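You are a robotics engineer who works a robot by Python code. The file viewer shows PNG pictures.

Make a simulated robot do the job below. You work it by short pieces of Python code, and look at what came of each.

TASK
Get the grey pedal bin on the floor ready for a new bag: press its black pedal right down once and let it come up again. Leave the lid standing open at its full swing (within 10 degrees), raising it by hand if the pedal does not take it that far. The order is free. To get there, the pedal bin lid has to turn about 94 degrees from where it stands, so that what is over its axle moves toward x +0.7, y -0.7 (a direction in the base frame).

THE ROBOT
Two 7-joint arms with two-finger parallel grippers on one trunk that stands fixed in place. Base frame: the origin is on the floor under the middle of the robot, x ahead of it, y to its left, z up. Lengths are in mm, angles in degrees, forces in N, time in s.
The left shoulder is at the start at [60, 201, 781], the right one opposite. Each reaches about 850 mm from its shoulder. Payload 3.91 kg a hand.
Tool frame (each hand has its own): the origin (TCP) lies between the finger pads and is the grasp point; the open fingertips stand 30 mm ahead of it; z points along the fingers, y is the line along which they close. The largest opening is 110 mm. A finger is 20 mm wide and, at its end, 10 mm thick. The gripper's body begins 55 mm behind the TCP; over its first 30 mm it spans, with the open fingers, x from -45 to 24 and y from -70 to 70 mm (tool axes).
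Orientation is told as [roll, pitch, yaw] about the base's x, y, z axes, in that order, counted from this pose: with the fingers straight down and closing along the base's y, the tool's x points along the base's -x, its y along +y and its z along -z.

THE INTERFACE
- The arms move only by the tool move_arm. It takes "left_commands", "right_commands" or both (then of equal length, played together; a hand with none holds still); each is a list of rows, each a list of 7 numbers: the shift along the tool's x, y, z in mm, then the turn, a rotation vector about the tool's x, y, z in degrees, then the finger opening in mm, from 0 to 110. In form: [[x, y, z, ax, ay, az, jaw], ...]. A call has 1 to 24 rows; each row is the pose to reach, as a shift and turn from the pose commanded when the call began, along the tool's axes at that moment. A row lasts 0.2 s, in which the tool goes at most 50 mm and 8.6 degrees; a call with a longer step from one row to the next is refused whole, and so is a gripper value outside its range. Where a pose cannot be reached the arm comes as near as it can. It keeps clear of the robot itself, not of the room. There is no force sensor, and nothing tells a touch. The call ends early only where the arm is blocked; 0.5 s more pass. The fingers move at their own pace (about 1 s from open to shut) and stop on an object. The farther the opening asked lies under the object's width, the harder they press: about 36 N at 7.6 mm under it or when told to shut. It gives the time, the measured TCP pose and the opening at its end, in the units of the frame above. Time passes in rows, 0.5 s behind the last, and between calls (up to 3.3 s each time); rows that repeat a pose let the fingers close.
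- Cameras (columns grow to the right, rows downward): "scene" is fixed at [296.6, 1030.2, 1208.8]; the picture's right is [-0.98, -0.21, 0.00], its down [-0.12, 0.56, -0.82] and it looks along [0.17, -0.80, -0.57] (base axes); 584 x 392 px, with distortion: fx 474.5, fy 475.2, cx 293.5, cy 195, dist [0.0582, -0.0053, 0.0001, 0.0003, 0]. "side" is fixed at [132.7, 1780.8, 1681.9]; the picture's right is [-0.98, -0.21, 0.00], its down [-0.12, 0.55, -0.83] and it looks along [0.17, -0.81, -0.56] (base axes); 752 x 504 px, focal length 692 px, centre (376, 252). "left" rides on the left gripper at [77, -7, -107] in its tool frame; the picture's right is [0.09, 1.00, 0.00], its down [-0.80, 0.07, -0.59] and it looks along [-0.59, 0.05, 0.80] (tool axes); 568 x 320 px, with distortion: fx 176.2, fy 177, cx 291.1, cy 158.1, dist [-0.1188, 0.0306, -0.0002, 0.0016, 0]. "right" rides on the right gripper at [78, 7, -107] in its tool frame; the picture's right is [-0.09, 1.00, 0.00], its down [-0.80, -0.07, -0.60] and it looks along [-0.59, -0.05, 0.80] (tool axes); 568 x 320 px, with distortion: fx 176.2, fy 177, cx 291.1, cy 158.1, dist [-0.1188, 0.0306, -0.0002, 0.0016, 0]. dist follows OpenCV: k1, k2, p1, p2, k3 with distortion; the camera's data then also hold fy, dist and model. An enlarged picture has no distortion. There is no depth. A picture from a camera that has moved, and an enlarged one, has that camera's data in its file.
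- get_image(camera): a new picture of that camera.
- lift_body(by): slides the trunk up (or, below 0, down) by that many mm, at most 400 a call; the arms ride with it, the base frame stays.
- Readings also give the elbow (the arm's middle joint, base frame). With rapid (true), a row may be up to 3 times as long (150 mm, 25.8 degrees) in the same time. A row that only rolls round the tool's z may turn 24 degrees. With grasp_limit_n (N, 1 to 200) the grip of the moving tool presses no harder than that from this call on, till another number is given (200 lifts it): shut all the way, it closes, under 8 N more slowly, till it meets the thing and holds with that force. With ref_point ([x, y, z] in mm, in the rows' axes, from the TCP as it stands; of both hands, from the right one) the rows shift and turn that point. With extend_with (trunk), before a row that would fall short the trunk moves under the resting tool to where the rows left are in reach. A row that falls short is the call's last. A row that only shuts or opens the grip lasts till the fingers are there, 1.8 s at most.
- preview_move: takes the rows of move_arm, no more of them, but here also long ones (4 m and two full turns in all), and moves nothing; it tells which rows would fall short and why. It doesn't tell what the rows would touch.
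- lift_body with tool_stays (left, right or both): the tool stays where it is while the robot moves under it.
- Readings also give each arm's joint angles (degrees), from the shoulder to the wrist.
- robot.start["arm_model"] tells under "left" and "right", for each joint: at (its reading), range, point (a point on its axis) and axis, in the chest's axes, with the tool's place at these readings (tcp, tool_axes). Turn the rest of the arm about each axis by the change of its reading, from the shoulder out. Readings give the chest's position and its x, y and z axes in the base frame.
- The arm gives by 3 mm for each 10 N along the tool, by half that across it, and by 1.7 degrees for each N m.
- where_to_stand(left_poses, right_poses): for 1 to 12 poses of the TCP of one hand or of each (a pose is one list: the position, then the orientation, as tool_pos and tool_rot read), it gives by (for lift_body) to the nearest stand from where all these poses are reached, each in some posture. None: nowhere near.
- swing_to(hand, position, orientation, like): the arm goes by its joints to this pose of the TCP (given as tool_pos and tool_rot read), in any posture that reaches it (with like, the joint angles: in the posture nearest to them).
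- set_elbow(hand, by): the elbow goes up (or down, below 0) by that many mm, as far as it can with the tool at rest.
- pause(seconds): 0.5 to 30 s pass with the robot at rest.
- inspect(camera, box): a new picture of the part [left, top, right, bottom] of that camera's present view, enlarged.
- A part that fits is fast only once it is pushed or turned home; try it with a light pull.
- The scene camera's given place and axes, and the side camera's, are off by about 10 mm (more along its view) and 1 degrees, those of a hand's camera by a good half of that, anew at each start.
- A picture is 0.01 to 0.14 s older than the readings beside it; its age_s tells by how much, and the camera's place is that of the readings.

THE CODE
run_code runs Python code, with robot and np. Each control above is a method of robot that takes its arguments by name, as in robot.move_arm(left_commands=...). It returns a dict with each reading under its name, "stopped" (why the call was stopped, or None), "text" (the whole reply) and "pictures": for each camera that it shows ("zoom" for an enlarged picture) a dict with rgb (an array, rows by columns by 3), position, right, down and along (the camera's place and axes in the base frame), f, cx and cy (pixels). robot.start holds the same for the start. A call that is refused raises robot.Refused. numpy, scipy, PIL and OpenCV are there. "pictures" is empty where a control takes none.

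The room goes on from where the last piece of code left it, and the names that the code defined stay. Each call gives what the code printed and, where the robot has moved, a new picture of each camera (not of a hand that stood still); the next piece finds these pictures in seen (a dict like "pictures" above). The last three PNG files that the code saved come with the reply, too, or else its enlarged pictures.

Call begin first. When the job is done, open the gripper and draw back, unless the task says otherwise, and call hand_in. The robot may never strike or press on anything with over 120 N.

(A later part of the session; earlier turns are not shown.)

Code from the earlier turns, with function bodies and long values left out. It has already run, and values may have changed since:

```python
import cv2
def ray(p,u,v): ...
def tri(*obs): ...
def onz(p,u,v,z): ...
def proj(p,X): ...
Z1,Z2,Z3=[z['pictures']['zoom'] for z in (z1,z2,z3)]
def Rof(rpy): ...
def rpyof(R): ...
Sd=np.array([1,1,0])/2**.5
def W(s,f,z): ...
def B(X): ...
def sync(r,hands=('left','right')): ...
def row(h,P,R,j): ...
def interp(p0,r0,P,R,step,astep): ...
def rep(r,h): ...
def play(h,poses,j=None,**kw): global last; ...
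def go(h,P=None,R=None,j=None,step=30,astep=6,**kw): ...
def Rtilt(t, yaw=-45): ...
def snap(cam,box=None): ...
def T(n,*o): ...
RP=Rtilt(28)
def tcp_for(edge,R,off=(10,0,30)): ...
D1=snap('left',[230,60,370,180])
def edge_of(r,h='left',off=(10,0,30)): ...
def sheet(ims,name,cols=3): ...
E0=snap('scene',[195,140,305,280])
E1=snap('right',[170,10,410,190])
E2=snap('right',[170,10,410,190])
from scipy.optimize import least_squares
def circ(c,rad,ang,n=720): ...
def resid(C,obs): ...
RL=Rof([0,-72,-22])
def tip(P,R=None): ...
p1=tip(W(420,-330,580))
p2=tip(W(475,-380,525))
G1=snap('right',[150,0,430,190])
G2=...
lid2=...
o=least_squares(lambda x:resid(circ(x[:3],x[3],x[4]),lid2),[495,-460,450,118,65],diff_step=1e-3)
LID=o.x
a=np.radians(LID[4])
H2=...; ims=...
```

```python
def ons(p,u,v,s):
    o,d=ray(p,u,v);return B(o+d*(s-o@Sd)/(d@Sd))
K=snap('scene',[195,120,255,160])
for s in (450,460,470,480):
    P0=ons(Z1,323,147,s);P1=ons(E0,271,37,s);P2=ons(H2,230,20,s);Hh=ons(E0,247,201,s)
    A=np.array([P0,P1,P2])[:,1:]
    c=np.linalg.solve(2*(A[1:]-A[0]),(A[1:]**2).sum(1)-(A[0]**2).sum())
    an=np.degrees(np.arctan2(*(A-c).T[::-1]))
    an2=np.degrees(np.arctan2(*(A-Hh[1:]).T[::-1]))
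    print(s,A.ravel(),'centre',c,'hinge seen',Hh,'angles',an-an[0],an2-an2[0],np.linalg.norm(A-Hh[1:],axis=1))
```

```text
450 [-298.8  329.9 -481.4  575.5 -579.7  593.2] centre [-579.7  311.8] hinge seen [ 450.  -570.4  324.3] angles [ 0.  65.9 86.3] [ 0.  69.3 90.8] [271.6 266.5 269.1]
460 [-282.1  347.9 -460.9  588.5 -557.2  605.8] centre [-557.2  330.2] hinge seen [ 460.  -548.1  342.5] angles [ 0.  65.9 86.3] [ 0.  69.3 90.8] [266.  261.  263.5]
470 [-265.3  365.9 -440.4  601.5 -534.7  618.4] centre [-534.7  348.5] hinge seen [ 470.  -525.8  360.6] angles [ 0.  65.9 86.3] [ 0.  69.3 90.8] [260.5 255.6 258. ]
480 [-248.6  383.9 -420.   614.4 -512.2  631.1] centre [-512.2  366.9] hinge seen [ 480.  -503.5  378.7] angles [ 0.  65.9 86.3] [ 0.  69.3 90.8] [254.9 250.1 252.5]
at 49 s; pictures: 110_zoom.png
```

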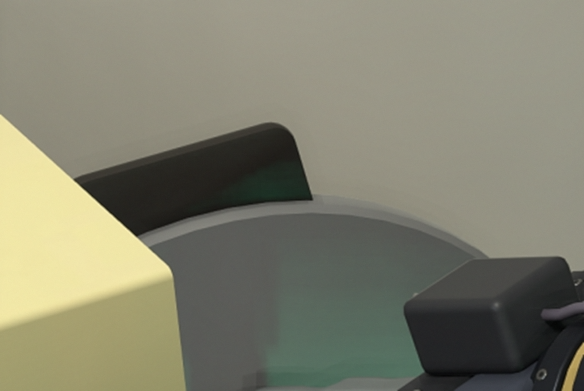

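```python
def gray(p): return cv2.GaussianBlur(cv2.cvtColor(p['rgb'],cv2.COLOR_RGB2GRAY).astype(np.float32),(0,0),1.2)
def track(ref,new,box):
    l,t,r_,b=box;m=cv2.matchTemplate(gray(new),gray(ref)[t:b,l:r_],cv2.TM_CCOEFF_NORMED)
    _,v,_,(x,y)=cv2.minMaxLoc(m)
    def sub(a,b,c): return 0.5*(a-c)/(a-2*b+c)
    try: dx=sub(*m[y,x-1:x+2]);dy=sub(*m[y-1:y+2,x])
    except Exception: dx=dy=0
    return np.array([x+dx-l,y+dy-t]),round(v,2)
RB=[220,200,310,280]
KR=snap('scene',RB)
ims=[]
for f in (-525,-529,-533):
    r=go('right',tip(W(482,f,532)),RL,step=2)
    r=robot.pause(seconds=0.8)
    k=snap('scene',[195,120,255,160]);kr=snap('scene',RB)
    dt=track(K,k,(225,105,325,175));dr=track(KR,kr,(200,250,380,370))
    print('  tip',edge_of(r,'right',(0,0,30)),'tab',dt,'rim',dr)
    ims+=[snap('right',[100,0,430,190])['rgb'],k['rgb'],kr['rgb']]
    if r['stopped'] or np.linalg.norm(dr[0])>1.5:break
sheet(ims,'a.png',3)
```

```text
right t 50.1 pos [685.5 -19.1 543.2] sfz [ 471.2 -498.2  543.2] rot [-0.1, -72.1, -21.9] err(sfz) [0.4 0.5 1.9] grip 0.1 elbow [295.1, -92.5, 784.9] j [-36.7, 60.5, -11.9, 75.9, -101.8, 53.5, 121.2] stop None
  tip [ 482.4 -524.4  533.9] tab (array([-8.5, -7. ], dtype=float32), 1.0) rim (array([-0., -0.], dtype=float32), 1.0)
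right t 51.5 pos [687.8 -23.1 542.6] sfz [ 470.  -502.7  542.6] rot [-0.1, -72.1, -21.9] err(sfz) [-0.8  0.1  1.3] grip 0.1 elbow [295.7, -98.6, 787.4] j [-36.2, 60.6, -12.0, 75.6, -102.0, 53.0, 121.1] stop None
  tip [ 481.3 -528.7  533.5] tab (array([-32.4, -24.5], dtype=float32), 1.0) rim (array([-0., -0.], dtype=float32), 1.0)
right t 53.1 pos [690.1 -24.5 540.7] sfz [ 470.7 -505.3  540.7] rot [-0.1, -72.1, -21.9] err(sfz) [-0.2  1.4 -0.6] grip 0.1 elbow [298.2, -96.6, 784.4] j [-35.9, 60.5, -12.2, 75.5, -102.2, 52.7, 121.1] stop None
  tip [ 481.8 -531.4  531.5] tab (array([-32.7, -25. ], dtype=float32), 1.0) rim (array([-0., -0.], dtype=float32), 1.0)
at 54 s; pictures: scene, right, side, a.png
```

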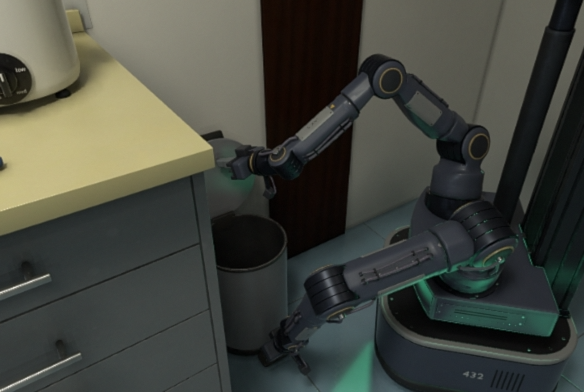

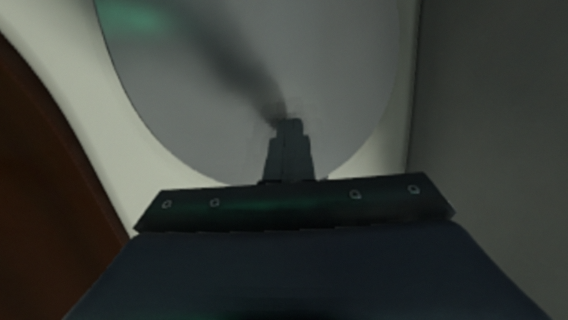

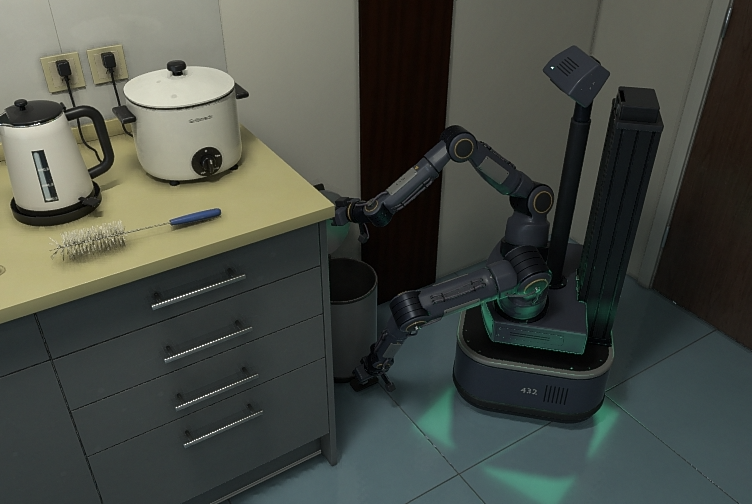

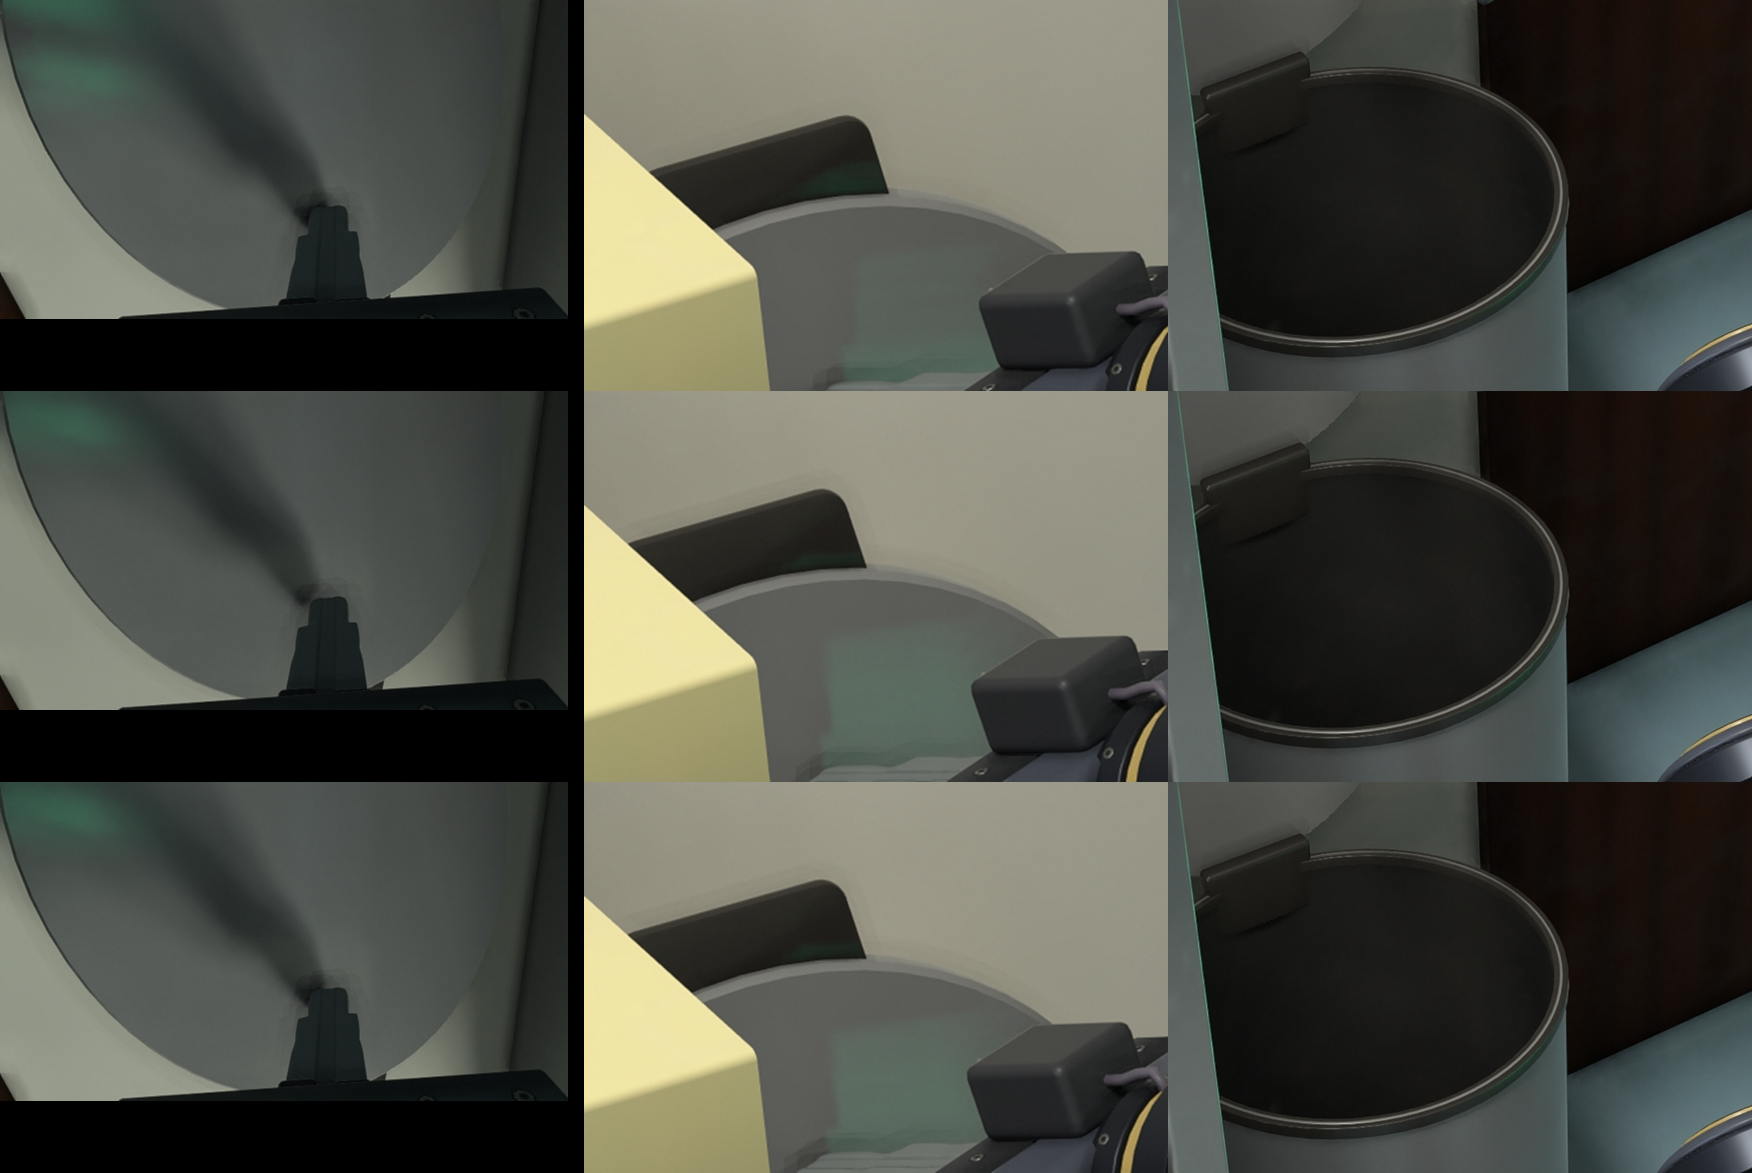

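```python
r=go('right',tip(W(482,-505,532)),RL,step=5)
k=snap('scene',[195,120,255,160]);print('tab',track(K,k,(225,105,325,175)))
r=go('left',tcp_for(W(495,-242,55),RP),RP,step=3)
r=go('left',tcp_for(W(495,-242,72),RP),RP,step=8)
r=robot.pause(seconds=2)
k=snap('scene',[195,120,255,160]);kr=snap('scene',RB)
print('tab',track(K,k,(225,105,325,175)),'rim',track(KR,kr,(200,250,380,370)))
D4=snap('left',[230,60,370,180])
sheet([D1['rgb'],D4['rgb'],k['rgb'],snap('scene',[180,110,340,375])['rgb']],'a.png',2)
```

```text
right t 55.5 pos [669.7  -5.4 543.3] sfz [ 469.7 -477.4  543.3] rot [0.0, -72.1, -21.9] err(sfz) [-1.1  1.4  2. ] grip 0.1 elbow [288.9, -86.5, 789.9] j [-38.7, 60.2, -11.4, 77.6, -101.1, 55.4, 122.1] stop None
tab (array([-32.7, -25. ], dtype=float32), 1.0)
left t 59.1 pos [518.2 179.5  86.3] sfz [ 493.3 -239.5   86.3] rot [-0.1, -28.1, -44.7] err(sfz) [-1.7 -2.8  0.1] grip 0.1 elbow [357.8, 358.1, 546.1] j [27.5, 84.7, 9.0, 81.0, -11.3, -2.8, -64.8] stop None
left t 60.0 pos [517.3 180.5 102.6] sfz [ 493.4 -238.2  102.6] rot [0.0, -28.1, -44.7] err(sfz) [-1.6 -1.4 -0.6] grip 0.1 elbow [359.7, 357.2, 562.2] j [26.6, 82.0, 8.7, 83.5, -10.8, -2.9, -64.1] stop None
tab (array([-32.8, -25. ], dtype=float32), 1.0) rim (array([-0.1, -0. ], dtype=float32), 1.0)
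at 62 s; pictures: scene, right, left, side, a.png
```

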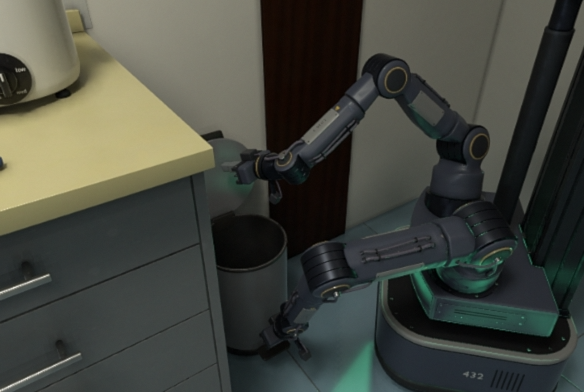

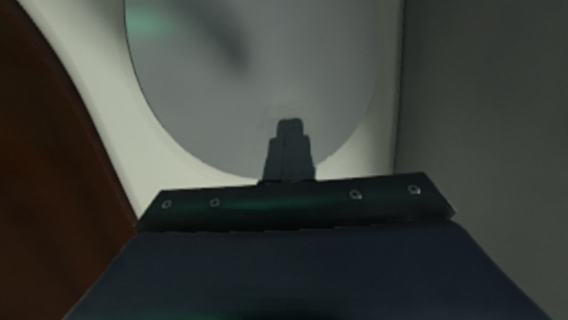

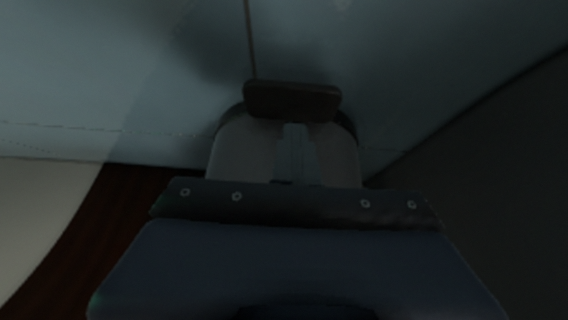

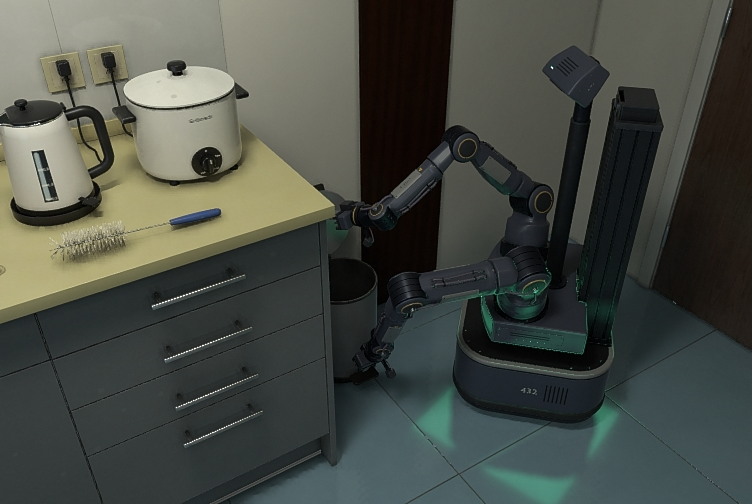

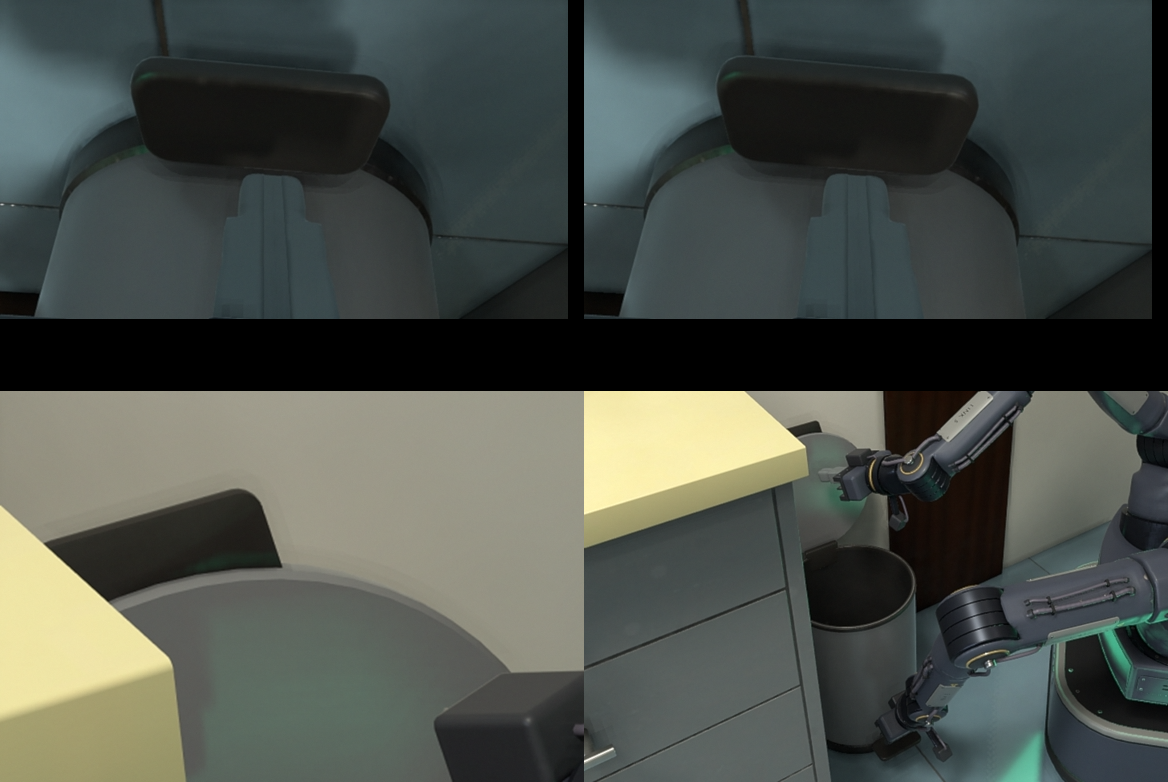

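```python
r=go('right',p2,RL,step=20)
r=go('right',p1,RL,step=20)
r=go('right',W(290,-330,640),Rof([0,-40,30]),step=25,astep=5)
r=go('right',W(250,-380,620),Rof([0,-50,35]),j=110,step=20)
r=go('left',tcp_for(W(495,-190,130),RP),RP,step=20)
r=go('left',W(480,-130,260),Rtilt(22),step=25)
r=go('left',W(490,-110,450),Rtilt(20),j=110,step=25)
r=robot.pause(seconds=5)
k=snap('scene',[195,120,255,160]);kr=snap('scene',RB)
print('tab',track(K,k,(225,105,325,175)),'rim',track(KR,kr,(200,250,380,370)))
M=snap('right',[130,0,400,190])
im=np.ascontiguousarray((255*(M['rgb']/255.)**.6).astype(np.uint8))
for ang,col in ((94,(255,0,0)),(84,(0,0,255))):
    a=np.radians(ang);c=[490,-521+123*np.cos(a),341+123*np.sin(a)]
    for q in proj(M,circ(c,123,ang,60)).T: cv2.circle(im,(int(round(q[0])),int(round(q[1]))),1,col,-1)
sheet([M['rgb'],im,Z1['rgb'],snap('scene',[190,190,340,380])['rgb']],'a.png',2)
```

```text
right t 63.9 pos [577.6  77.4 534.3] sfz [ 463.2 -353.7  534.3] rot [-0.1, -72.1, -21.9] err(sfz) [-0.7  0.   0. ] grip 0.1 elbow [252.3, -43.4, 799.3] j [-49.5, 61.8, -6.3, 83.2, -95.4, 67.9, 126.6] stop None
right t 65.2 pos [502.1  75.7 590.8] sfz [ 408.6 -301.5  590.8] rot [-0.3, -71.9, -21.7] err(sfz) [-0.3  2.2  1.5] grip 0.1 elbow [205.3, -68.4, 848.4] j [-56.5, 50.8, -3.9, 94.0, -90.4, 74.2, 125.4] stop None
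right t 68.3 pos [437.2 -27.1 640.3] sfz [ 290.  -328.3  640.3] rot [-0.5, -40.0, 30.2] err(sfz) [-0.   1.7  0.3] grip 0.1 elbow [105.7, -297.4, 896.7] j [-23.7, 8.3, 12.0, 112.3, -34.8, 34.2, 23.5] stop None
right t 69.6 pos [444.2 -91.1 620.2] sfz [ 249.7 -378.5  620.2] rot [0.1, -50.1, 35.1] err(sfz) [-0.3  1.5  0.2] grip 109.4 elbow [66.5, -315.1, 887.1] j [-7.1, 1.4, 10.7, 122.6, -2.6, 14.8, -22.5] stop None
left t 70.7 pos [480.  219.2 160.5] sfz [ 494.4 -184.4  160.5] rot [-0.1, -28.0, -44.7] err(sfz) [-0.6  0.3 -0.7] grip 0.1 elbow [328.7, 397.8, 622.6] j [32.0, 70.0, 9.7, 97.8, -13.1, -4.5, -65.1] stop None
left t 72.2 pos [432.1 248.5 260.8] sfz [ 481.3 -129.8  260.8] rot [-0.3, -22.2, -45.0] err(sfz) [1.3 0.2 0.8] grip 0.1 elbow [288.1, 388.3, 741.2] j [26.8, 49.3, 4.2, 114.1, -10.6, 1.1, -61.7] stop None
left t 74.2 pos [424.8 270.2 449.3] sfz [ 491.4 -109.3  449.3] rot [-0.1, -20.4, -44.8] err(sfz) [ 1.4  0.7 -0.7] grip 110.0 elbow [156.2, 339.3, 862.8] j [17.6, 17.2, 2.4, 116.7, -3.9, 31.0, -59.6] stop None
tab (array([-32.7, -25.1], dtype=float32), 1.0) rim (array([-0.4, -0.2], dtype=float32), 0.96)
at 79 s; pictures: scene, right, left, side, a.png
```

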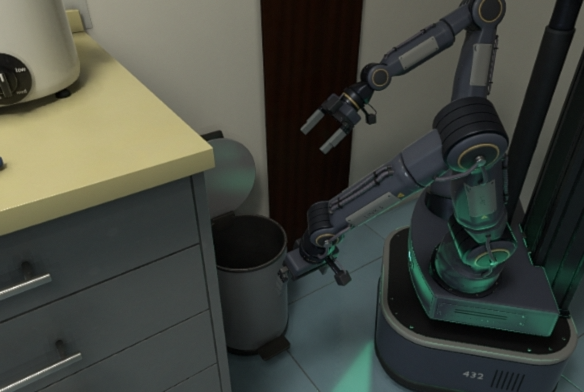

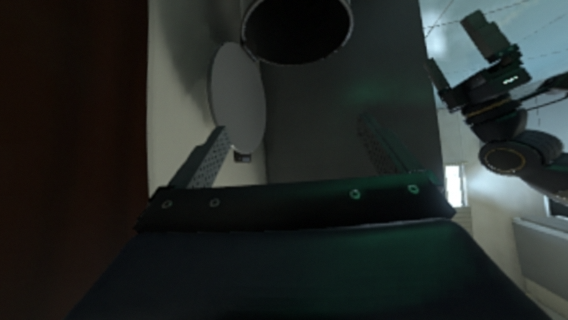

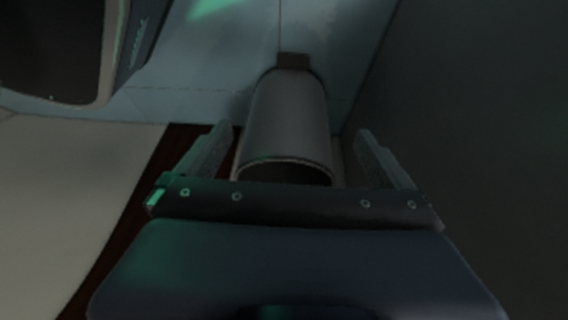

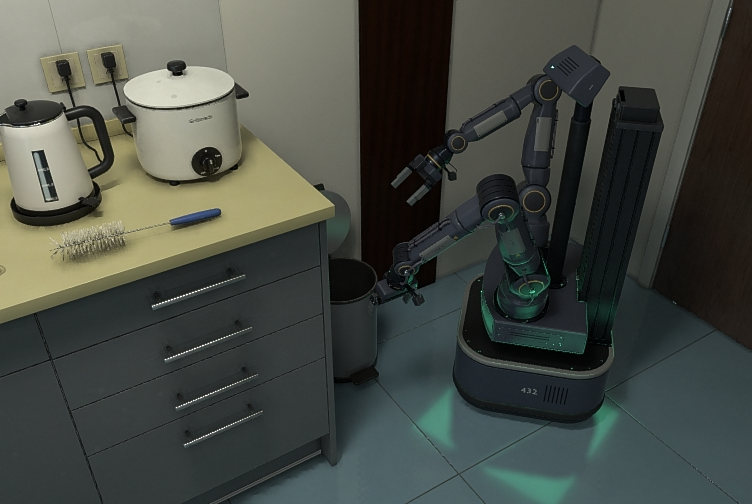

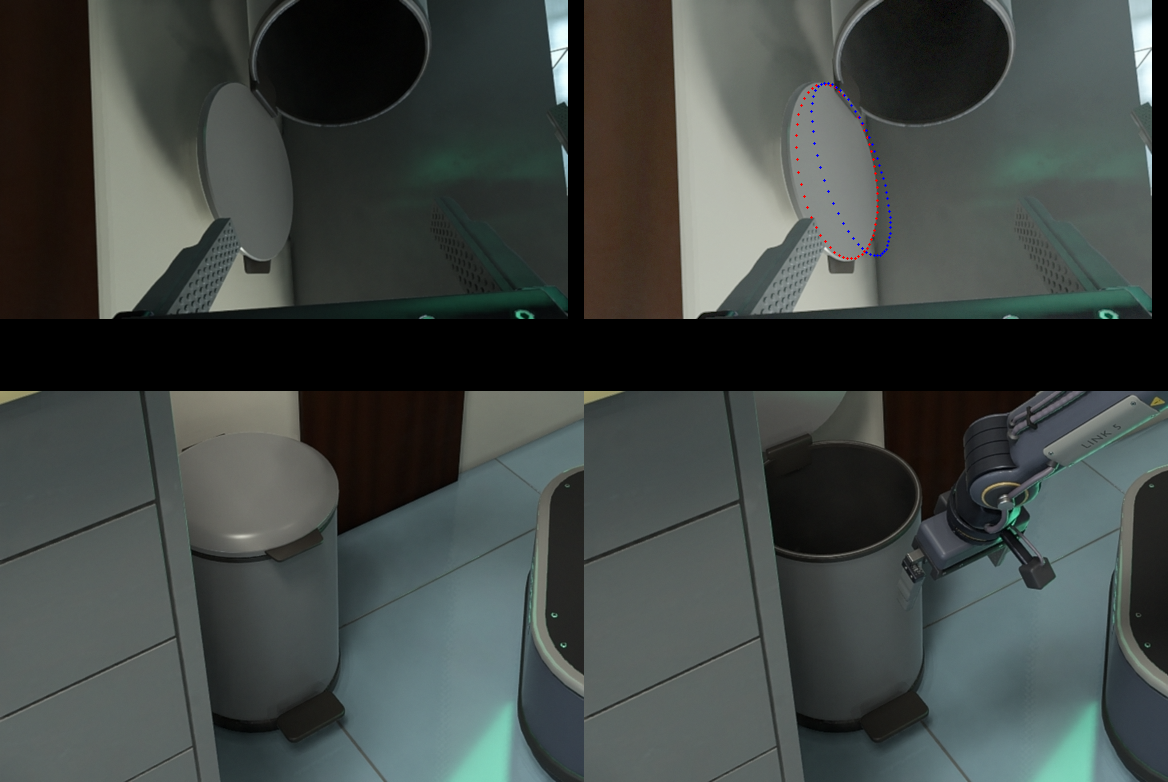

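Request:
hand_in()

```text
Handed in.
```

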